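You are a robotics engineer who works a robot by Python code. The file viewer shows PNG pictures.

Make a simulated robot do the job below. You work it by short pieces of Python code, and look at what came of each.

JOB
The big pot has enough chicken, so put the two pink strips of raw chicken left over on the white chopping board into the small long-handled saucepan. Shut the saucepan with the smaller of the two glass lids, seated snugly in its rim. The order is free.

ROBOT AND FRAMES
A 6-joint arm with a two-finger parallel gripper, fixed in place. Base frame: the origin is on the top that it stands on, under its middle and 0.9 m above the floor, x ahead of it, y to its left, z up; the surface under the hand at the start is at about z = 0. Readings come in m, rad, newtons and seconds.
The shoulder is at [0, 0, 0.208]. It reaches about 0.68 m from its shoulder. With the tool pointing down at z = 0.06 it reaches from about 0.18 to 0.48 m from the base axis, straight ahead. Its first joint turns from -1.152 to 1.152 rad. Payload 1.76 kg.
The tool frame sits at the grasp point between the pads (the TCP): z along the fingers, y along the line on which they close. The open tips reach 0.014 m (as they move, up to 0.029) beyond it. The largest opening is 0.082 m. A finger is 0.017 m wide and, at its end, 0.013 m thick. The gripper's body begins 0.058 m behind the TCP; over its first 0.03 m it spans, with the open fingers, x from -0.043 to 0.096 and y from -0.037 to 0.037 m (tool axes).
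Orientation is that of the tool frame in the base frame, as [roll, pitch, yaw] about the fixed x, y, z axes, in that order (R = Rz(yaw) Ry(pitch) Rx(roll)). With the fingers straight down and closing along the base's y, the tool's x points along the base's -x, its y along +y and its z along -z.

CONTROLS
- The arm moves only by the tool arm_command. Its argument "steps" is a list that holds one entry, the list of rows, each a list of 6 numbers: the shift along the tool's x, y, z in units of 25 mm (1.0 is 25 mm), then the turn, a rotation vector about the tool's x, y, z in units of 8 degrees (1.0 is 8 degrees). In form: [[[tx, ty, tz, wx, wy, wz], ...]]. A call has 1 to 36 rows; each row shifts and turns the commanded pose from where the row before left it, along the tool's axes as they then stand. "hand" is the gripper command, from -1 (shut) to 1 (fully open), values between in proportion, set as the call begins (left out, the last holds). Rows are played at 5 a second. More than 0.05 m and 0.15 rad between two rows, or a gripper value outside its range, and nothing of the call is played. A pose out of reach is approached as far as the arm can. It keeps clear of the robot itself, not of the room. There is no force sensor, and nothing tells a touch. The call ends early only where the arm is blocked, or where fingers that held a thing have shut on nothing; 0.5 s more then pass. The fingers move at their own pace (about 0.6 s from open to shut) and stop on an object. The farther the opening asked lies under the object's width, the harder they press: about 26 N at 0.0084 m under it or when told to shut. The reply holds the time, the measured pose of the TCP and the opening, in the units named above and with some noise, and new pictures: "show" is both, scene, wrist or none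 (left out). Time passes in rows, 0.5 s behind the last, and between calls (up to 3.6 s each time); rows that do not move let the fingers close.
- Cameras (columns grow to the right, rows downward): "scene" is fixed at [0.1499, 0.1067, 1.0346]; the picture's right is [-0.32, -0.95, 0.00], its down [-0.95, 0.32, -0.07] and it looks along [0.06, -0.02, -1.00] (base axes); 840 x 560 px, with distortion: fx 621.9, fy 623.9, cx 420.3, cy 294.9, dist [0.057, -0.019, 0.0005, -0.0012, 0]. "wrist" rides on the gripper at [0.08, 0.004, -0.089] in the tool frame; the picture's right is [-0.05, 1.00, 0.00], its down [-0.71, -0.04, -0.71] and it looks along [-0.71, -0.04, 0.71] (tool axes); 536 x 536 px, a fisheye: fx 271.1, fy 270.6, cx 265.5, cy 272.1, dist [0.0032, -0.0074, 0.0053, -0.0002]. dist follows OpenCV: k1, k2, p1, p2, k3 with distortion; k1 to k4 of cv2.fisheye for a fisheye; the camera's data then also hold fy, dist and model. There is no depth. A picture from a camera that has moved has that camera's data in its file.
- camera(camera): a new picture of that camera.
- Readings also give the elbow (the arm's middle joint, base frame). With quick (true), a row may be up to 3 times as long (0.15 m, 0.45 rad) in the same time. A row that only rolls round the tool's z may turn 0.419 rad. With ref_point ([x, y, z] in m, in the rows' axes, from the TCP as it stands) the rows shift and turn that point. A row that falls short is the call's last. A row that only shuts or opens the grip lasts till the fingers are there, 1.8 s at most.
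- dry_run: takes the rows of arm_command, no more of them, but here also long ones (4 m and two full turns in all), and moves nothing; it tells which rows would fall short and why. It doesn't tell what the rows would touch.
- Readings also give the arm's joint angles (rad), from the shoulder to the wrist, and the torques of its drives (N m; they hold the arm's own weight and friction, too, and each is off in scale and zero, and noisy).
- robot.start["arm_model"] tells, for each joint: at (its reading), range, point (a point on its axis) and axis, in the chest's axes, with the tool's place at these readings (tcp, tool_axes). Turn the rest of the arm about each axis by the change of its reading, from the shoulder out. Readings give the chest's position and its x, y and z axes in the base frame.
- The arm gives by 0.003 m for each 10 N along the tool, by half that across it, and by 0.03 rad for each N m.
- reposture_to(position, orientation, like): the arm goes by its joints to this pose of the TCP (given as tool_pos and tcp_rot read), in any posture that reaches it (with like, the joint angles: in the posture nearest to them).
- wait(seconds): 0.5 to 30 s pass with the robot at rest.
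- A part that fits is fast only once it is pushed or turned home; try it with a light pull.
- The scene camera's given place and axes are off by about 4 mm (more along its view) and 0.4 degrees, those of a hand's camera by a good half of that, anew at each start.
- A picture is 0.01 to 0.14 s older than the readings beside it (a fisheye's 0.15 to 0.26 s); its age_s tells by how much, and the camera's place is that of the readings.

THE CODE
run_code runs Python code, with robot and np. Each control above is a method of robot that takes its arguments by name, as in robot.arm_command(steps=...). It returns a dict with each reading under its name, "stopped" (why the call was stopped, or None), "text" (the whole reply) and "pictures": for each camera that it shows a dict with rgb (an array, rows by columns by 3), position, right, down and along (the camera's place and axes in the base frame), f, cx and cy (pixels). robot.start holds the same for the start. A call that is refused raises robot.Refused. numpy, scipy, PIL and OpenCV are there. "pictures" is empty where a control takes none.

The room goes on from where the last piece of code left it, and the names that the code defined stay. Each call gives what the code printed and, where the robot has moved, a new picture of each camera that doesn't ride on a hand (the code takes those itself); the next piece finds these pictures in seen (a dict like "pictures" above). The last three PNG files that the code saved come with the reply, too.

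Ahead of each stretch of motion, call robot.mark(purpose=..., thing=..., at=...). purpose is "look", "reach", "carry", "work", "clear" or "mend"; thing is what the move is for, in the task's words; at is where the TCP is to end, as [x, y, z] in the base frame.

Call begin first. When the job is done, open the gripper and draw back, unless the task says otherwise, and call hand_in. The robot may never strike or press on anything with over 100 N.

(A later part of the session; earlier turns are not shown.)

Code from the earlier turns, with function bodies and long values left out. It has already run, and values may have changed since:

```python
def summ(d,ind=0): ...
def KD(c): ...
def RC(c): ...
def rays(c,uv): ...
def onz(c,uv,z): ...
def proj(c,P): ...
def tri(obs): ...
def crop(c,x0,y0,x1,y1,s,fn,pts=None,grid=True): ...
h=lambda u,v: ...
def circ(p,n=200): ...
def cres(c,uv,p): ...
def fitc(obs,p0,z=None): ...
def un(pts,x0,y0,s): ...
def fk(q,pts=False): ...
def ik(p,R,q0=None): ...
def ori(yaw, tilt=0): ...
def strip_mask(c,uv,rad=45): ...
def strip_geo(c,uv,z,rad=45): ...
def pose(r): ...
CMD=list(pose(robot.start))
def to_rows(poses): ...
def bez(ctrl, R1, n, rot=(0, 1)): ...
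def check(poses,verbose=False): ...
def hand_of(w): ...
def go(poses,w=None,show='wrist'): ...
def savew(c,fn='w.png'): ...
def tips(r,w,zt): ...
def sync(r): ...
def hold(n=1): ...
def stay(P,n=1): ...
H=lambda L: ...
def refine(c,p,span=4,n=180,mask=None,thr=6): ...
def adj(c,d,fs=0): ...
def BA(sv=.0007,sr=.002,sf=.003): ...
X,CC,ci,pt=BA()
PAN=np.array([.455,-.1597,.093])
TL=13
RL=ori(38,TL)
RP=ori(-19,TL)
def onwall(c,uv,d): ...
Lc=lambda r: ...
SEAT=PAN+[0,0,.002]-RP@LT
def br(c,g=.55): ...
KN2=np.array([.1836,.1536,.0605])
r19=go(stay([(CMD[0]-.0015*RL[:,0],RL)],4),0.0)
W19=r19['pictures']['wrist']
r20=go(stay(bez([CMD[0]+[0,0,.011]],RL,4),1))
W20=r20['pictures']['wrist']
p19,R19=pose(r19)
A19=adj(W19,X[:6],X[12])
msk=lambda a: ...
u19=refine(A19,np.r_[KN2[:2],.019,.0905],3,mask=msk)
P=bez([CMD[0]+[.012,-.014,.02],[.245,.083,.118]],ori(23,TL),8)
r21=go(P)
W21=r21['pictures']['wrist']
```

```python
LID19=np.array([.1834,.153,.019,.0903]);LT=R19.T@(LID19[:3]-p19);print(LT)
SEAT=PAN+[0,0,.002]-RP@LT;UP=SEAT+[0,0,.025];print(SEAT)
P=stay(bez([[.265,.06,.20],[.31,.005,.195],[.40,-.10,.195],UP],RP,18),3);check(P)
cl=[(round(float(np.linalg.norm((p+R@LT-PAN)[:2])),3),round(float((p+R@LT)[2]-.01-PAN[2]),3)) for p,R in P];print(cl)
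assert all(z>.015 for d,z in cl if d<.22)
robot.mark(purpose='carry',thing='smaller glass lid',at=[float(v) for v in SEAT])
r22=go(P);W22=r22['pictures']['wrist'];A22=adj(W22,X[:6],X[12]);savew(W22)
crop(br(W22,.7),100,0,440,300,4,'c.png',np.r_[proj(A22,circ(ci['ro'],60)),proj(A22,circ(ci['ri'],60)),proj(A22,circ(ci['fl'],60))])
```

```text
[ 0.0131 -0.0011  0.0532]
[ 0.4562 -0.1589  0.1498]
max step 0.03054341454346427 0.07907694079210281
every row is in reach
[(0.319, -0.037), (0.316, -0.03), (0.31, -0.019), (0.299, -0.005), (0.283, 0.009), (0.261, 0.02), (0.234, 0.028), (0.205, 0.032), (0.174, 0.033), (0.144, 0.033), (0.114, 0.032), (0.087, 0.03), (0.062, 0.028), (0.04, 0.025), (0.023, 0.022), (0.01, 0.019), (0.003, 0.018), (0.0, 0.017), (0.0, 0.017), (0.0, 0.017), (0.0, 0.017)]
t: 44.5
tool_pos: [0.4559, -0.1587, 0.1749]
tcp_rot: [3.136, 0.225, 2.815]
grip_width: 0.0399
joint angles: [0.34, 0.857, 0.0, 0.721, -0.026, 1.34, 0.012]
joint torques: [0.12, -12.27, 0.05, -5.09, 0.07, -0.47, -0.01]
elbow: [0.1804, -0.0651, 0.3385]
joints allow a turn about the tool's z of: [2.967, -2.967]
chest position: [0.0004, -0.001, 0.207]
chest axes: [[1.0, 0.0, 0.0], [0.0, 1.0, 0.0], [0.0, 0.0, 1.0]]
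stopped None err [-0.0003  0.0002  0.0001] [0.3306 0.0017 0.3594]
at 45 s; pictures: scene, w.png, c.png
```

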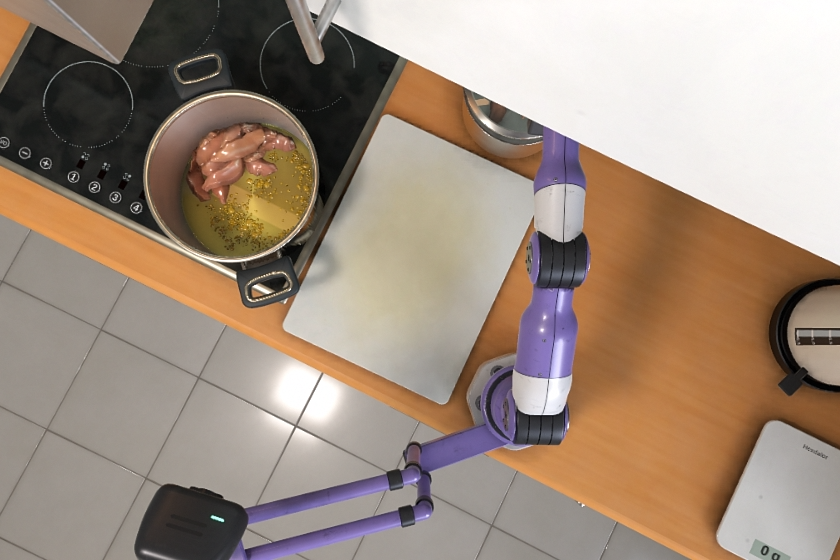

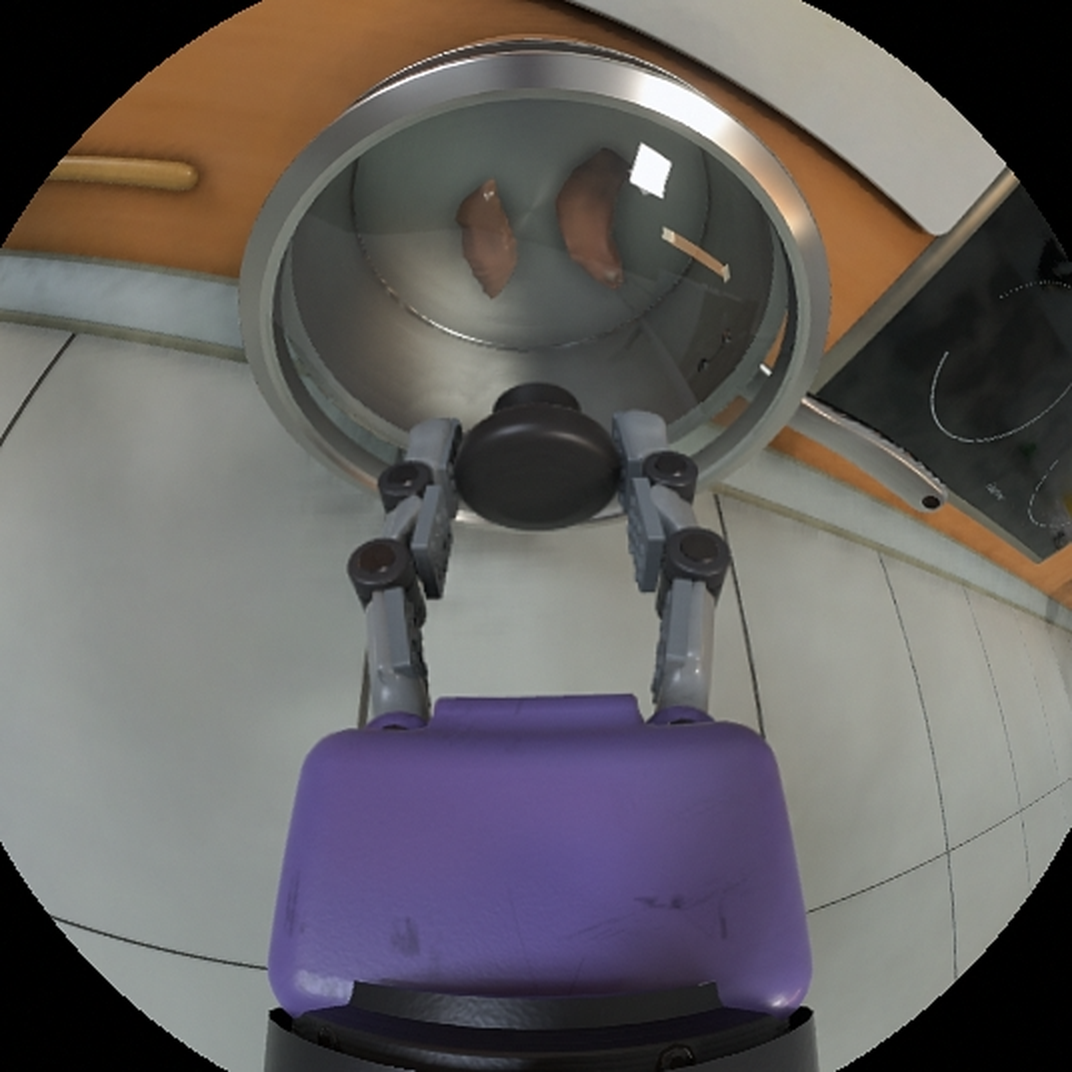

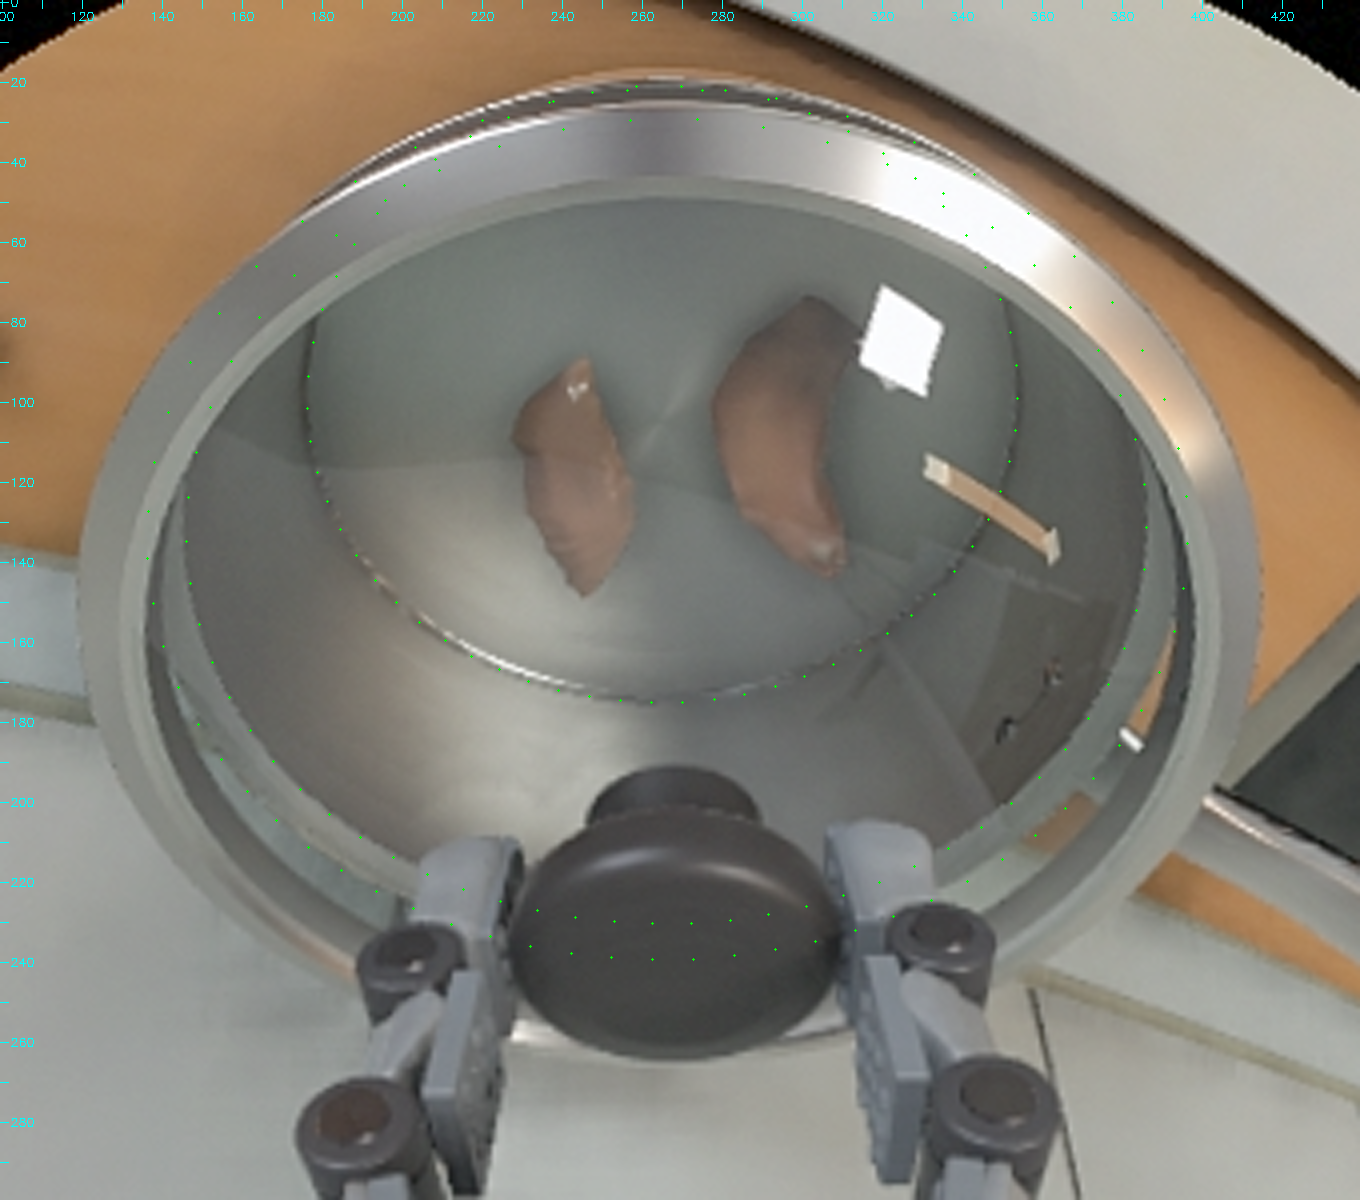

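```python
ri22=un([(184,480),(186,570),(208,655),(250,735),(310,800),(400,863),(945,850),(1030,785),(1095,700),(1135,610),(1146,520)],100,0,4)
ro22=un([(330,190),(420,132),(530,92),(660,75),(780,90),(880,122),(950,160),(1172,620),(1150,690),(1090,785),(1020,845),(270,825),(340,875)],100,0,4)
fl22=un([(310,340),(308,430),(335,525),(390,600),(470,657),(560,689),(660,700),(760,690),(850,655),(930,595),(1005,480),(1020,400),(1010,325)],100,0,4)
a=fitc([(A22,ri22)],ci['ri'],ci['ri'][2]);b=fitc([(A22,ro22)],ci['ro'],ci['ro'][2]);c_=fitc([(A22,fl22)],ci['fl'],ci['fl'][2]);print(a,b,c_)
p,R=pose(r22);L=p+R@LT;print('lid',L, 'normal',R@R19.T@[0,0,1])
u=refine(A22,np.r_[L,.0903],3,mask=msk);print(fitc([(A22,u)],np.r_[L,.0903],L[2]))
```

```text
(array([ 0.4543, -0.16  ,  0.087 ,  0.0835]), np.float64(0.3176261015553773)) (array([ 0.4541, -0.1606,  0.0932,  0.0894]), np.float64(0.7400482313607265)) (array([ 0.4544, -0.1596,  0.0065,  0.0824]), np.float64(0.30626800061955567))
lid [ 0.4547 -0.1592  0.1201] normal [ 0.0022 -0.0059  1.    ]
(array([ 0.4555, -0.1597,  0.1201,  0.0904]), np.float64(0.7783274449898279))
at 45 s; pictures: none, as the robot has not moved
```

```python
r23=go(stay(bez([CMD[0]+[-.0008,-.0004,-.008],CMD[0]+[-.0008,-.0004,-.0255]],RP,6),1));W23=r23['pictures']['wrist'];A23=adj(W23,X[:6],X[12])
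crop(br(W23,.7),100,0,440,300,4,'c.png',np.r_[proj(A23,circ(ci['ri'],60)),proj(A23,circ(ci['fl'],60))])
```

```text
t: 46.2
tool_pos: [0.4552, -0.1576, 0.1494]
tcp_rot: [3.138, 0.227, 2.815]
grip_width: 0.0399
joint angles: [0.339, 0.833, 0.0, 0.86, -0.012, 1.222, 0.0]
joint torques: [-0.31, -11.86, 0.0, -4.78, -0.02, -0.42, 0.0]
elbow: [0.176, -0.0633, 0.3467]
joints allow a turn about the tool's z of: [2.967, -2.967]
chest position: [0.0004, -0.001, 0.207]
chest axes: [[1.0, 0.0, 0.0], [0.0, 1.0, 0.0], [0.0, 0.0, 1.0]]
stopped None err [-0.0002  0.0017  0.0001] [ 0.1878 -0.0706  0.3339]
at 46 s; pictures: scene, c.png
```

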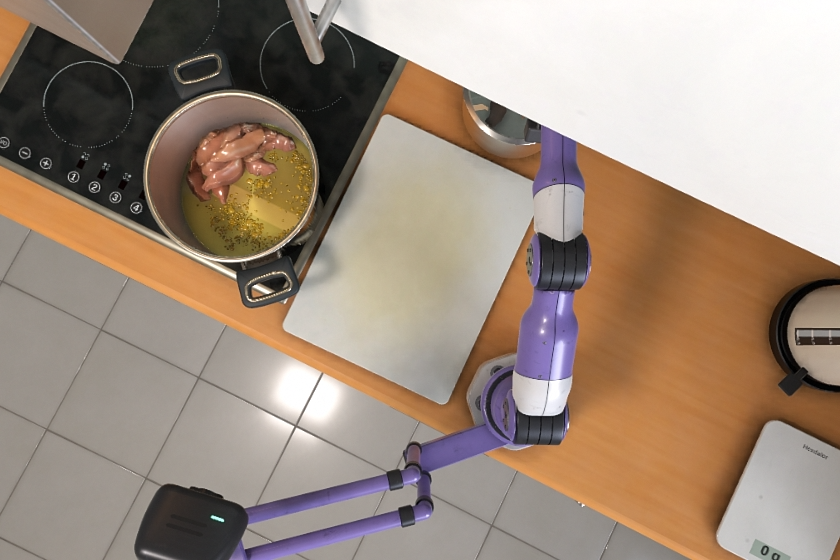

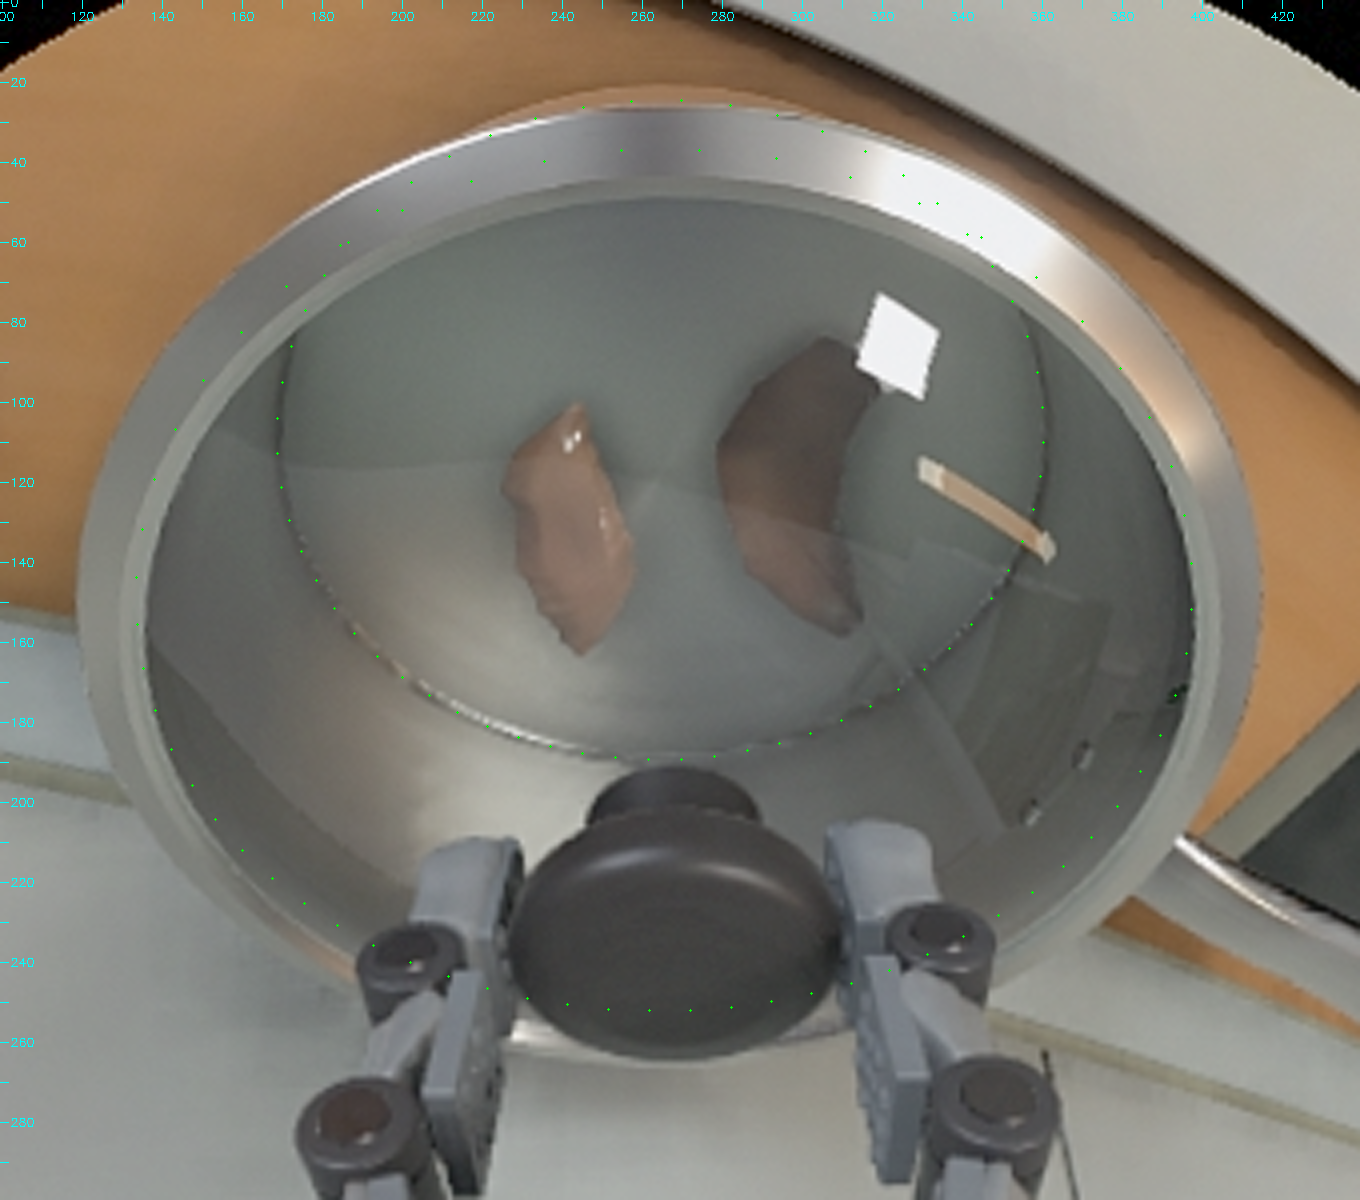

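```python
robot.mark(purpose='work',thing='smaller glass lid',at=[float(v) for v in CMD[0]+[0,-.0005,-.004]])
r24=go(stay(bez([CMD[0]+[0,-.0005,-.004]],RP,2),1));W24=r24['pictures']['wrist'];A24=adj(W24,X[:6],X[12])
crop(br(W24,.7),100,0,440,300,4,'c.png',np.r_[proj(A24,circ(ci['ri'],60)),proj(A24,circ(ci['fl'],60))])
```

```text
t: 46.8
tool_pos: [0.4555, -0.1579, 0.1491]
tcp_rot: [-3.14, 0.227, 2.817]
grip_width: 0.0399
joint angles: [0.339, 0.834, 0.0, 0.86, -0.007, 1.22, -0.005]
joint torques: [1.08, -7.59, 0.1, -2.87, 0.13, -0.42, 0.08]
elbow: [0.1789, -0.0628, 0.3439]
joints allow a turn about the tool's z of: [2.967, -2.967]
chest position: [0.0004, -0.001, 0.207]
chest axes: [[1.0, 0.0, 0.0001], [0.0, 1.0, 0.0], [-0.0001, 0.0, 1.0]]
stopped None err [0.0001 0.0019 0.0038] [-0.0861  0.0228  0.3817]
at 47 s; pictures: scene, c.png
```

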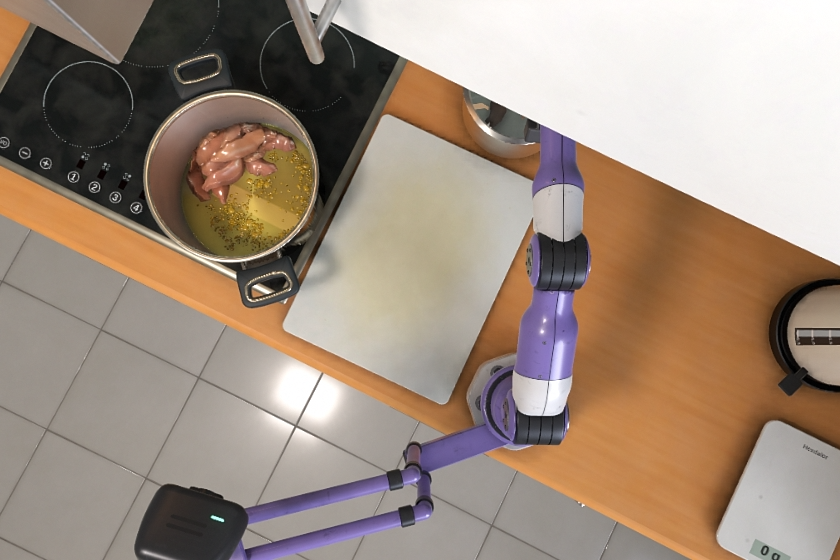

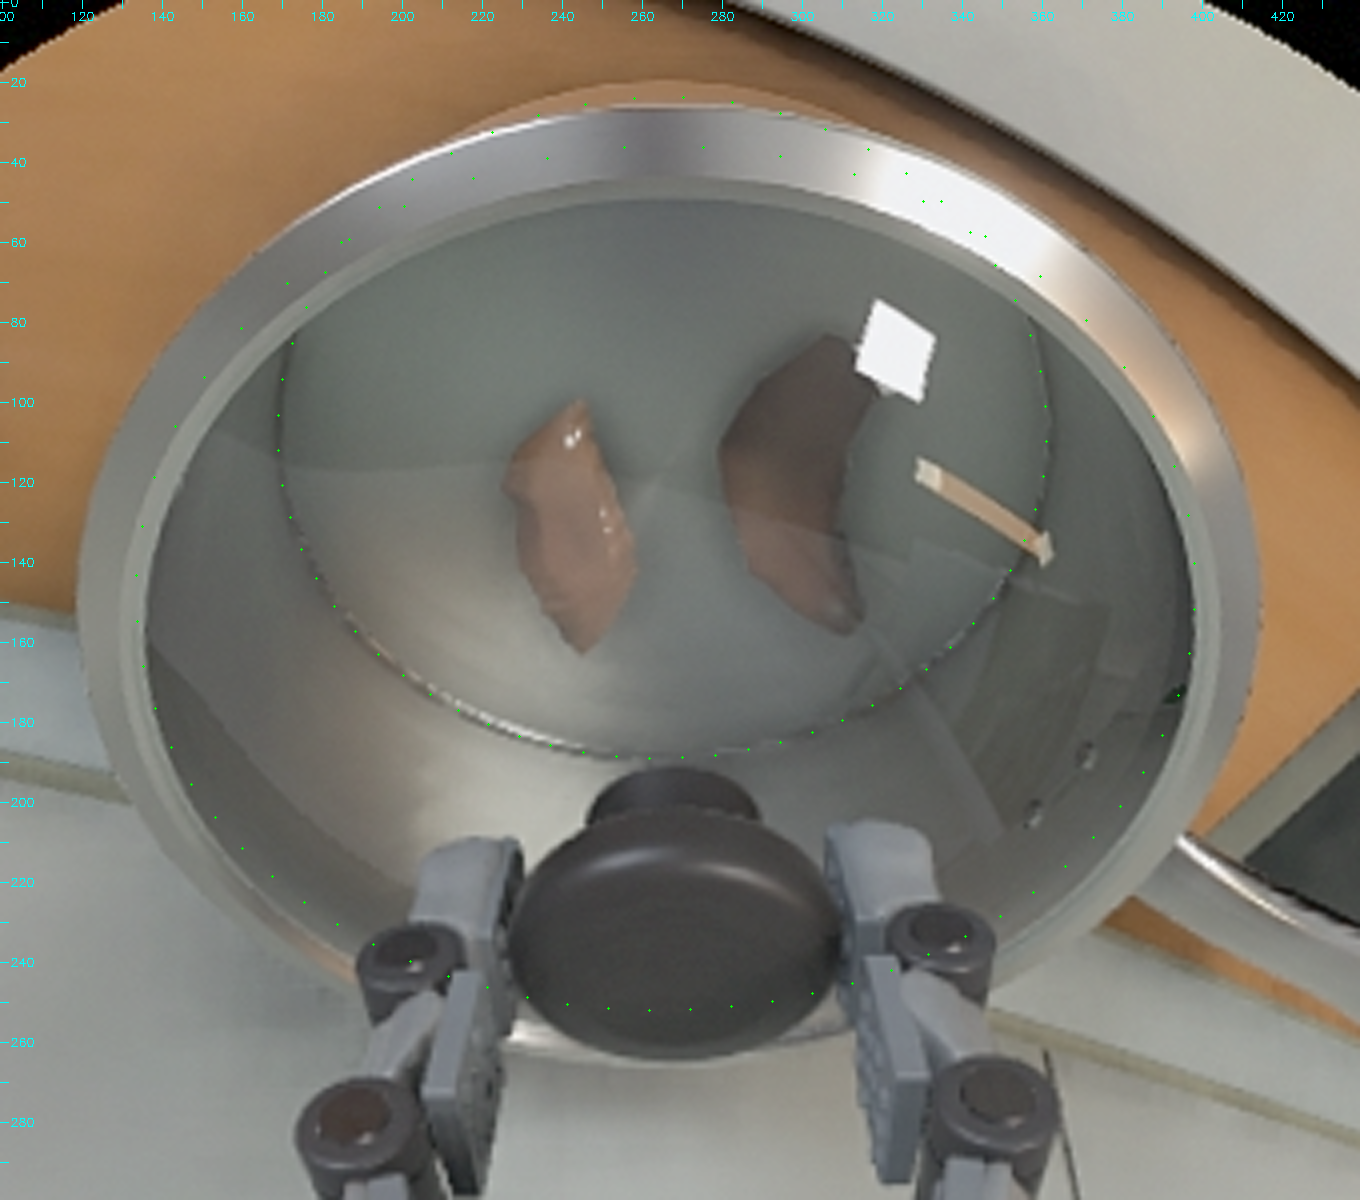

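```python
robot.mark(purpose='clear',thing='smaller glass lid',at=[.31,-.06,.20])
r25=go(stay([(CMD[0]+[0,.001,.003],RP)],3),.082);W25=r25['pictures']['wrist'];A25=adj(W25,X[:6],X[12])
crop(br(W25,.7),100,0,440,300,4,'c.png',np.r_[proj(A25,circ([.4545,-.1598,.0945,.0903],60)),proj(A25,circ(ci['fl'],60))])
```

```text
t: 47.7
tool_pos: [0.4543, -0.1573, 0.1481]
tcp_rot: [-3.14, 0.224, 2.814]
grip_width: 0.0818
joint angles: [0.335, 0.833, 0.0, 0.867, 0.0, 1.216, -0.005]
joint torques: [0.23, -10.15, 0.02, -4.52, 0.01, -0.28, 0.01]
elbow: [0.179, -0.0616, 0.3434]
joints allow a turn about the tool's z of: [2.967, -2.967]
chest position: [0.0004, -0.001, 0.207]
chest axes: [[1.0, 0.0, 0.0], [0.0, 1.0, 0.0], [0.0, 0.0, 1.0]]
stopped None err [-0.0011  0.0015 -0.0002] [-0.0305  0.1856  0.2099]
at 48 s; pictures: scene, c.png
```

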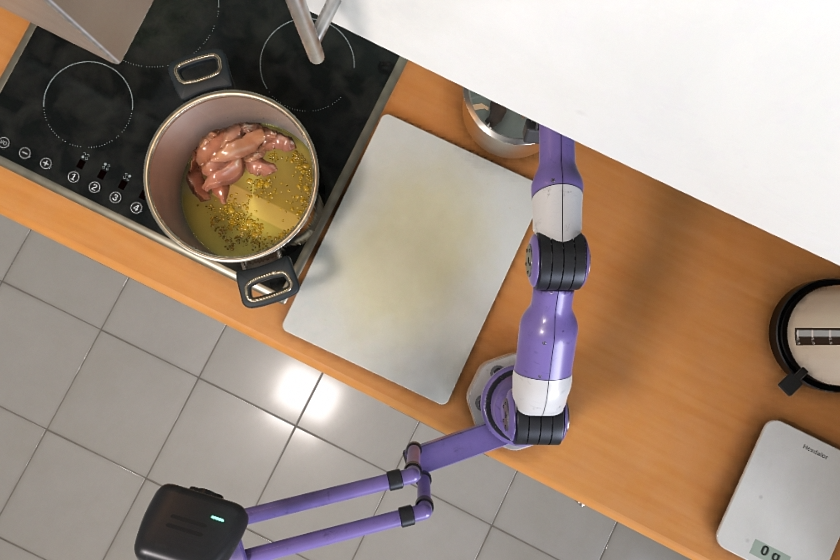

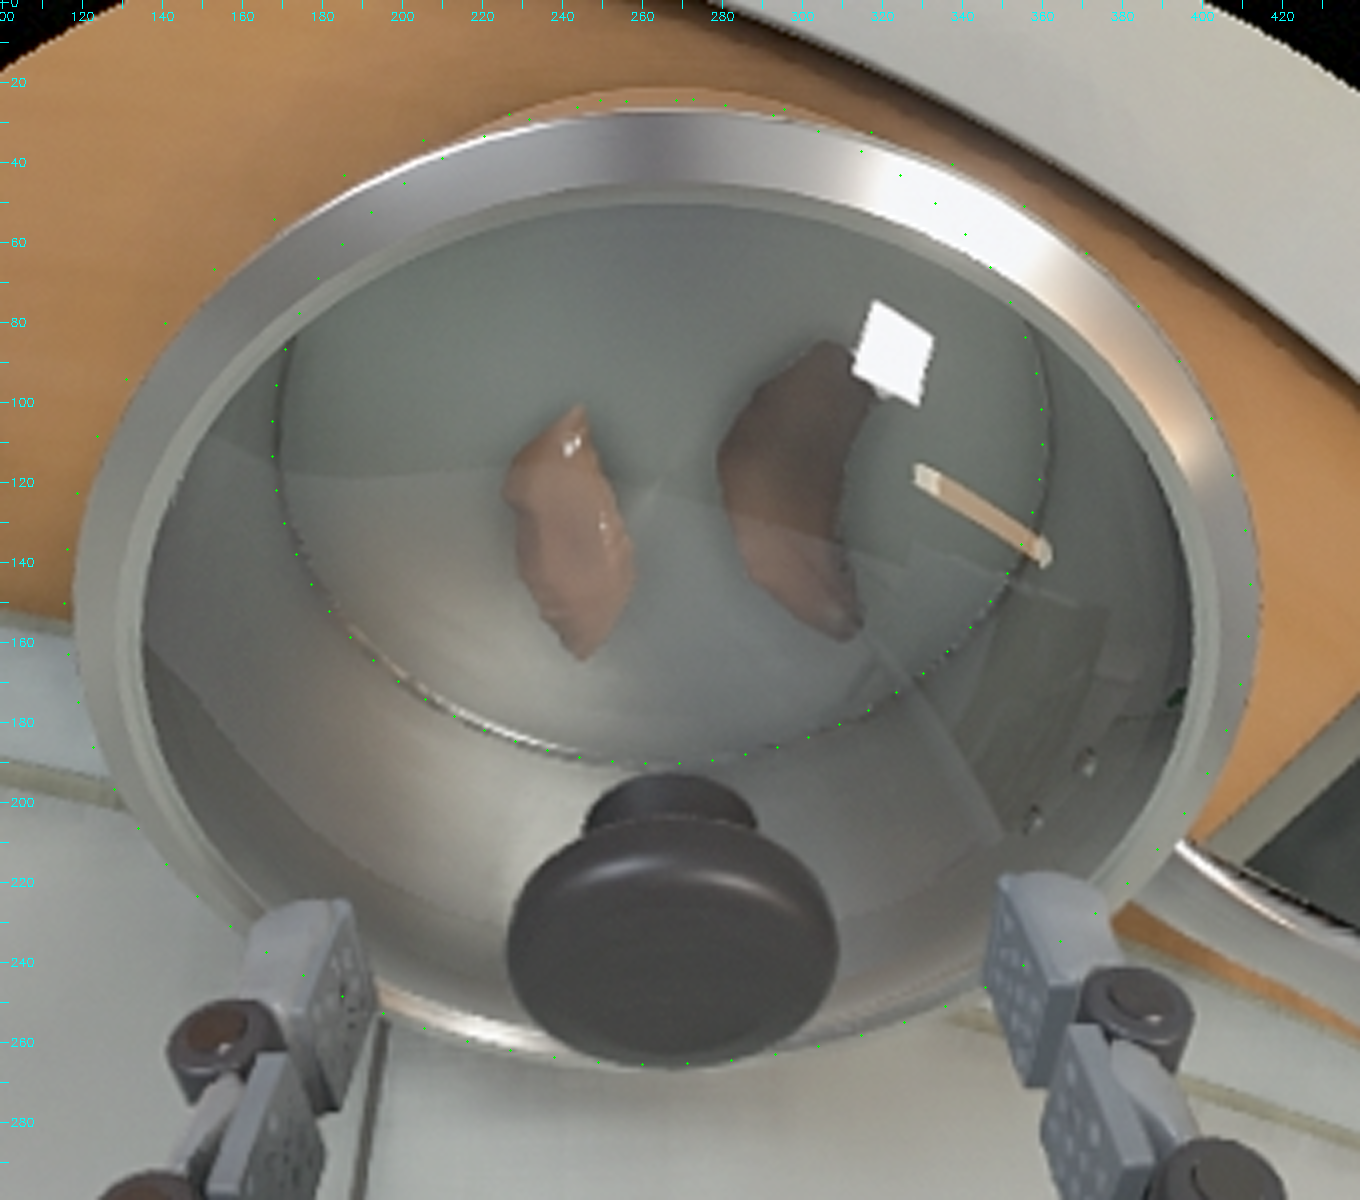

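```python
END=[.28,-.04,.19]
robot.mark(purpose='clear',thing='smaller glass lid',at=END)
P=stay(bez([CMD[0]+[-.02,.007,.055],[.37,-.12,.195],END],ori(-10,0),11,rot=(.15,1)),1);check(P)
r26=go(P);W26=r26['pictures']['wrist'];A26=adj(W26,X[:6],X[12]);savew(W26)
q=proj(A26,circ([.4545,-.1598,.0945,.0903],60));x0,y0=(q.min(0)-[20,70]).astype(int);x1,y1=(q.max(0)+[30,40]).astype(int)
crop(W26,max(x0,0),y0,x1,y1,6,'a.png',q)
S26=robot.camera(camera='scene')['pictures']['scene'];crop(S26,440,70,580,180,7,'b.png',proj(CC['S'],circ([.4549,-.1596,.0945,.0903],60)))
```

```text
max step 0.032741494504787104 0.05631268715823515
every row is in reach
t: 50.3
tool_pos: [0.2799, -0.0396, 0.1914]
tcp_rot: [-3.141, 0.003, 2.971]
grip_width: 0.0818
joint angles: [0.14, 0.049, 0.0, 1.827, 0.005, 1.262, 0.024]
joint torques: [0.66, -4.94, 0.01, -4.31, -0.04, 0.1, 0.05]
elbow: [0.0388, -0.0067, 0.4359]
joints allow a turn about the tool's z of: [2.967, -2.967]
chest position: [0.0004, -0.001, 0.207]
chest axes: [[1.0, 0.0, 0.0], [0.0, 1.0, 0.0], [0.0, 0.0, 1.0]]
stopped None err [-0.0001  0.0004  0.0014] [-0.063  -0.1635  0.2257]
at 50 s; pictures: scene, w.png, a.png, b.png
```

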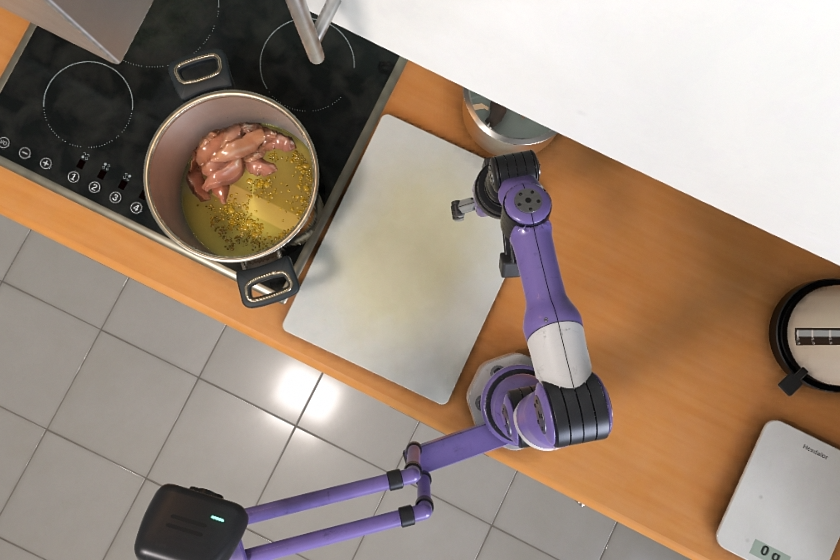

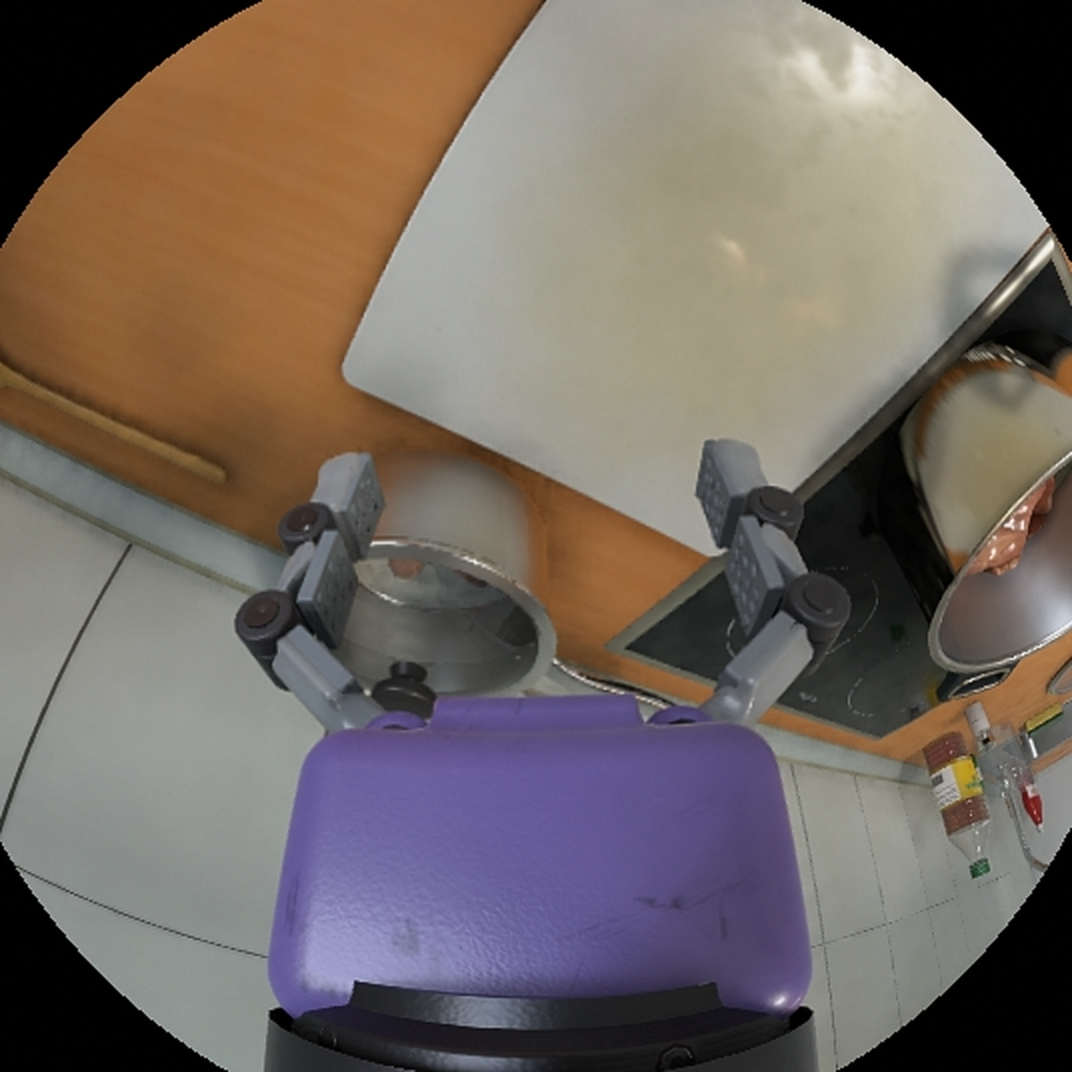

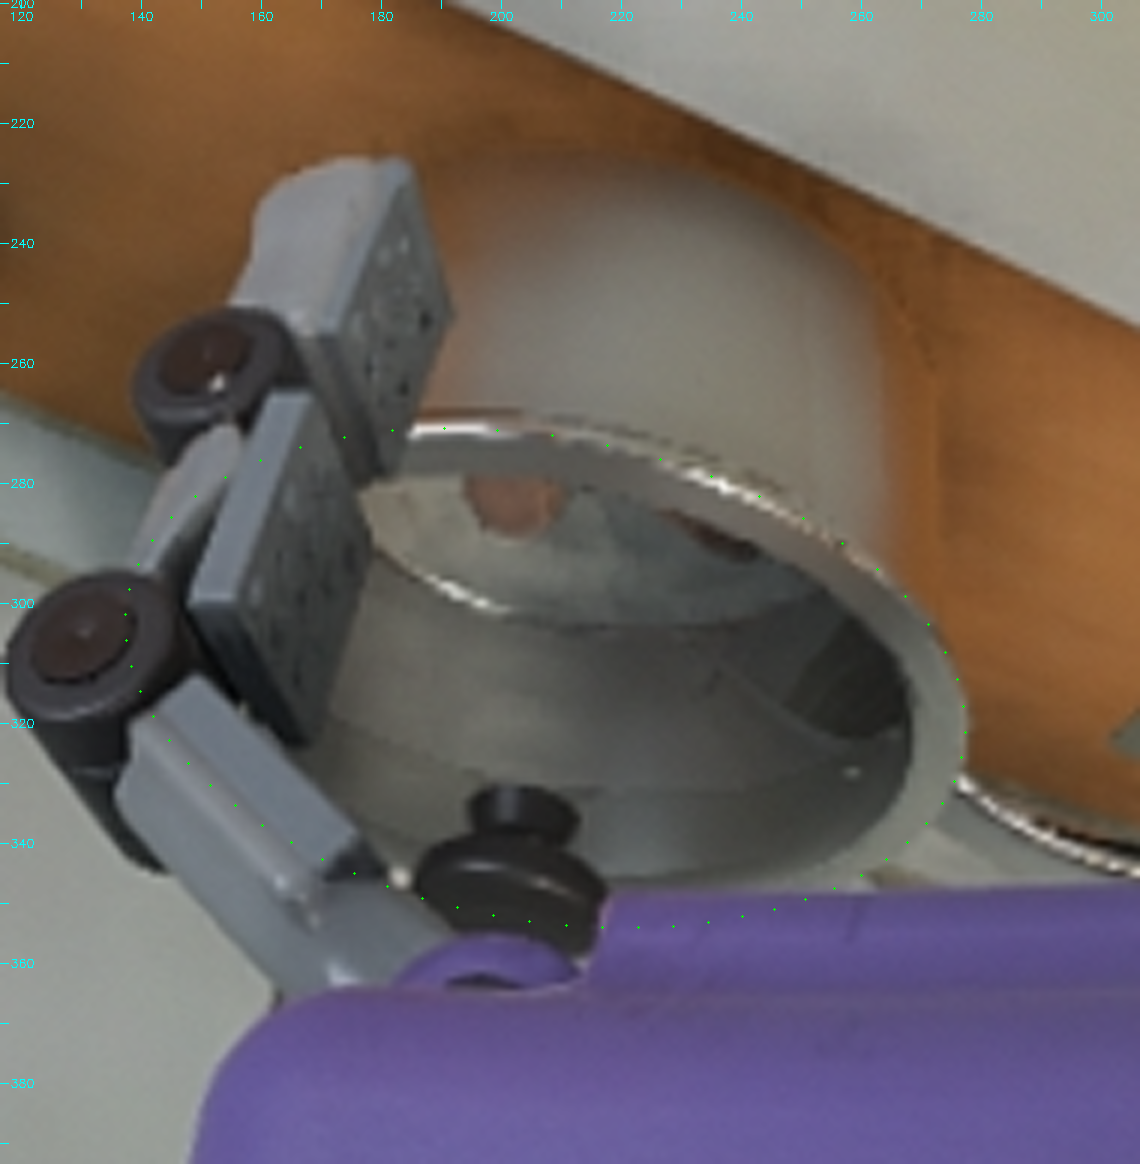

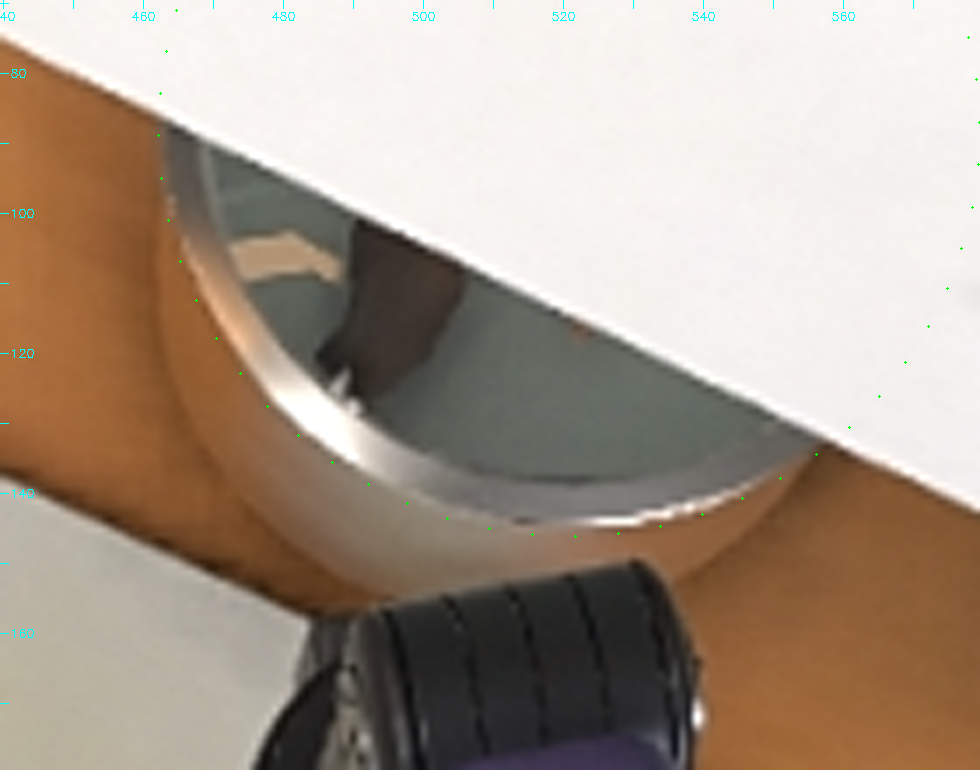

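Request:
hand_in()

```text
Handed in.
```

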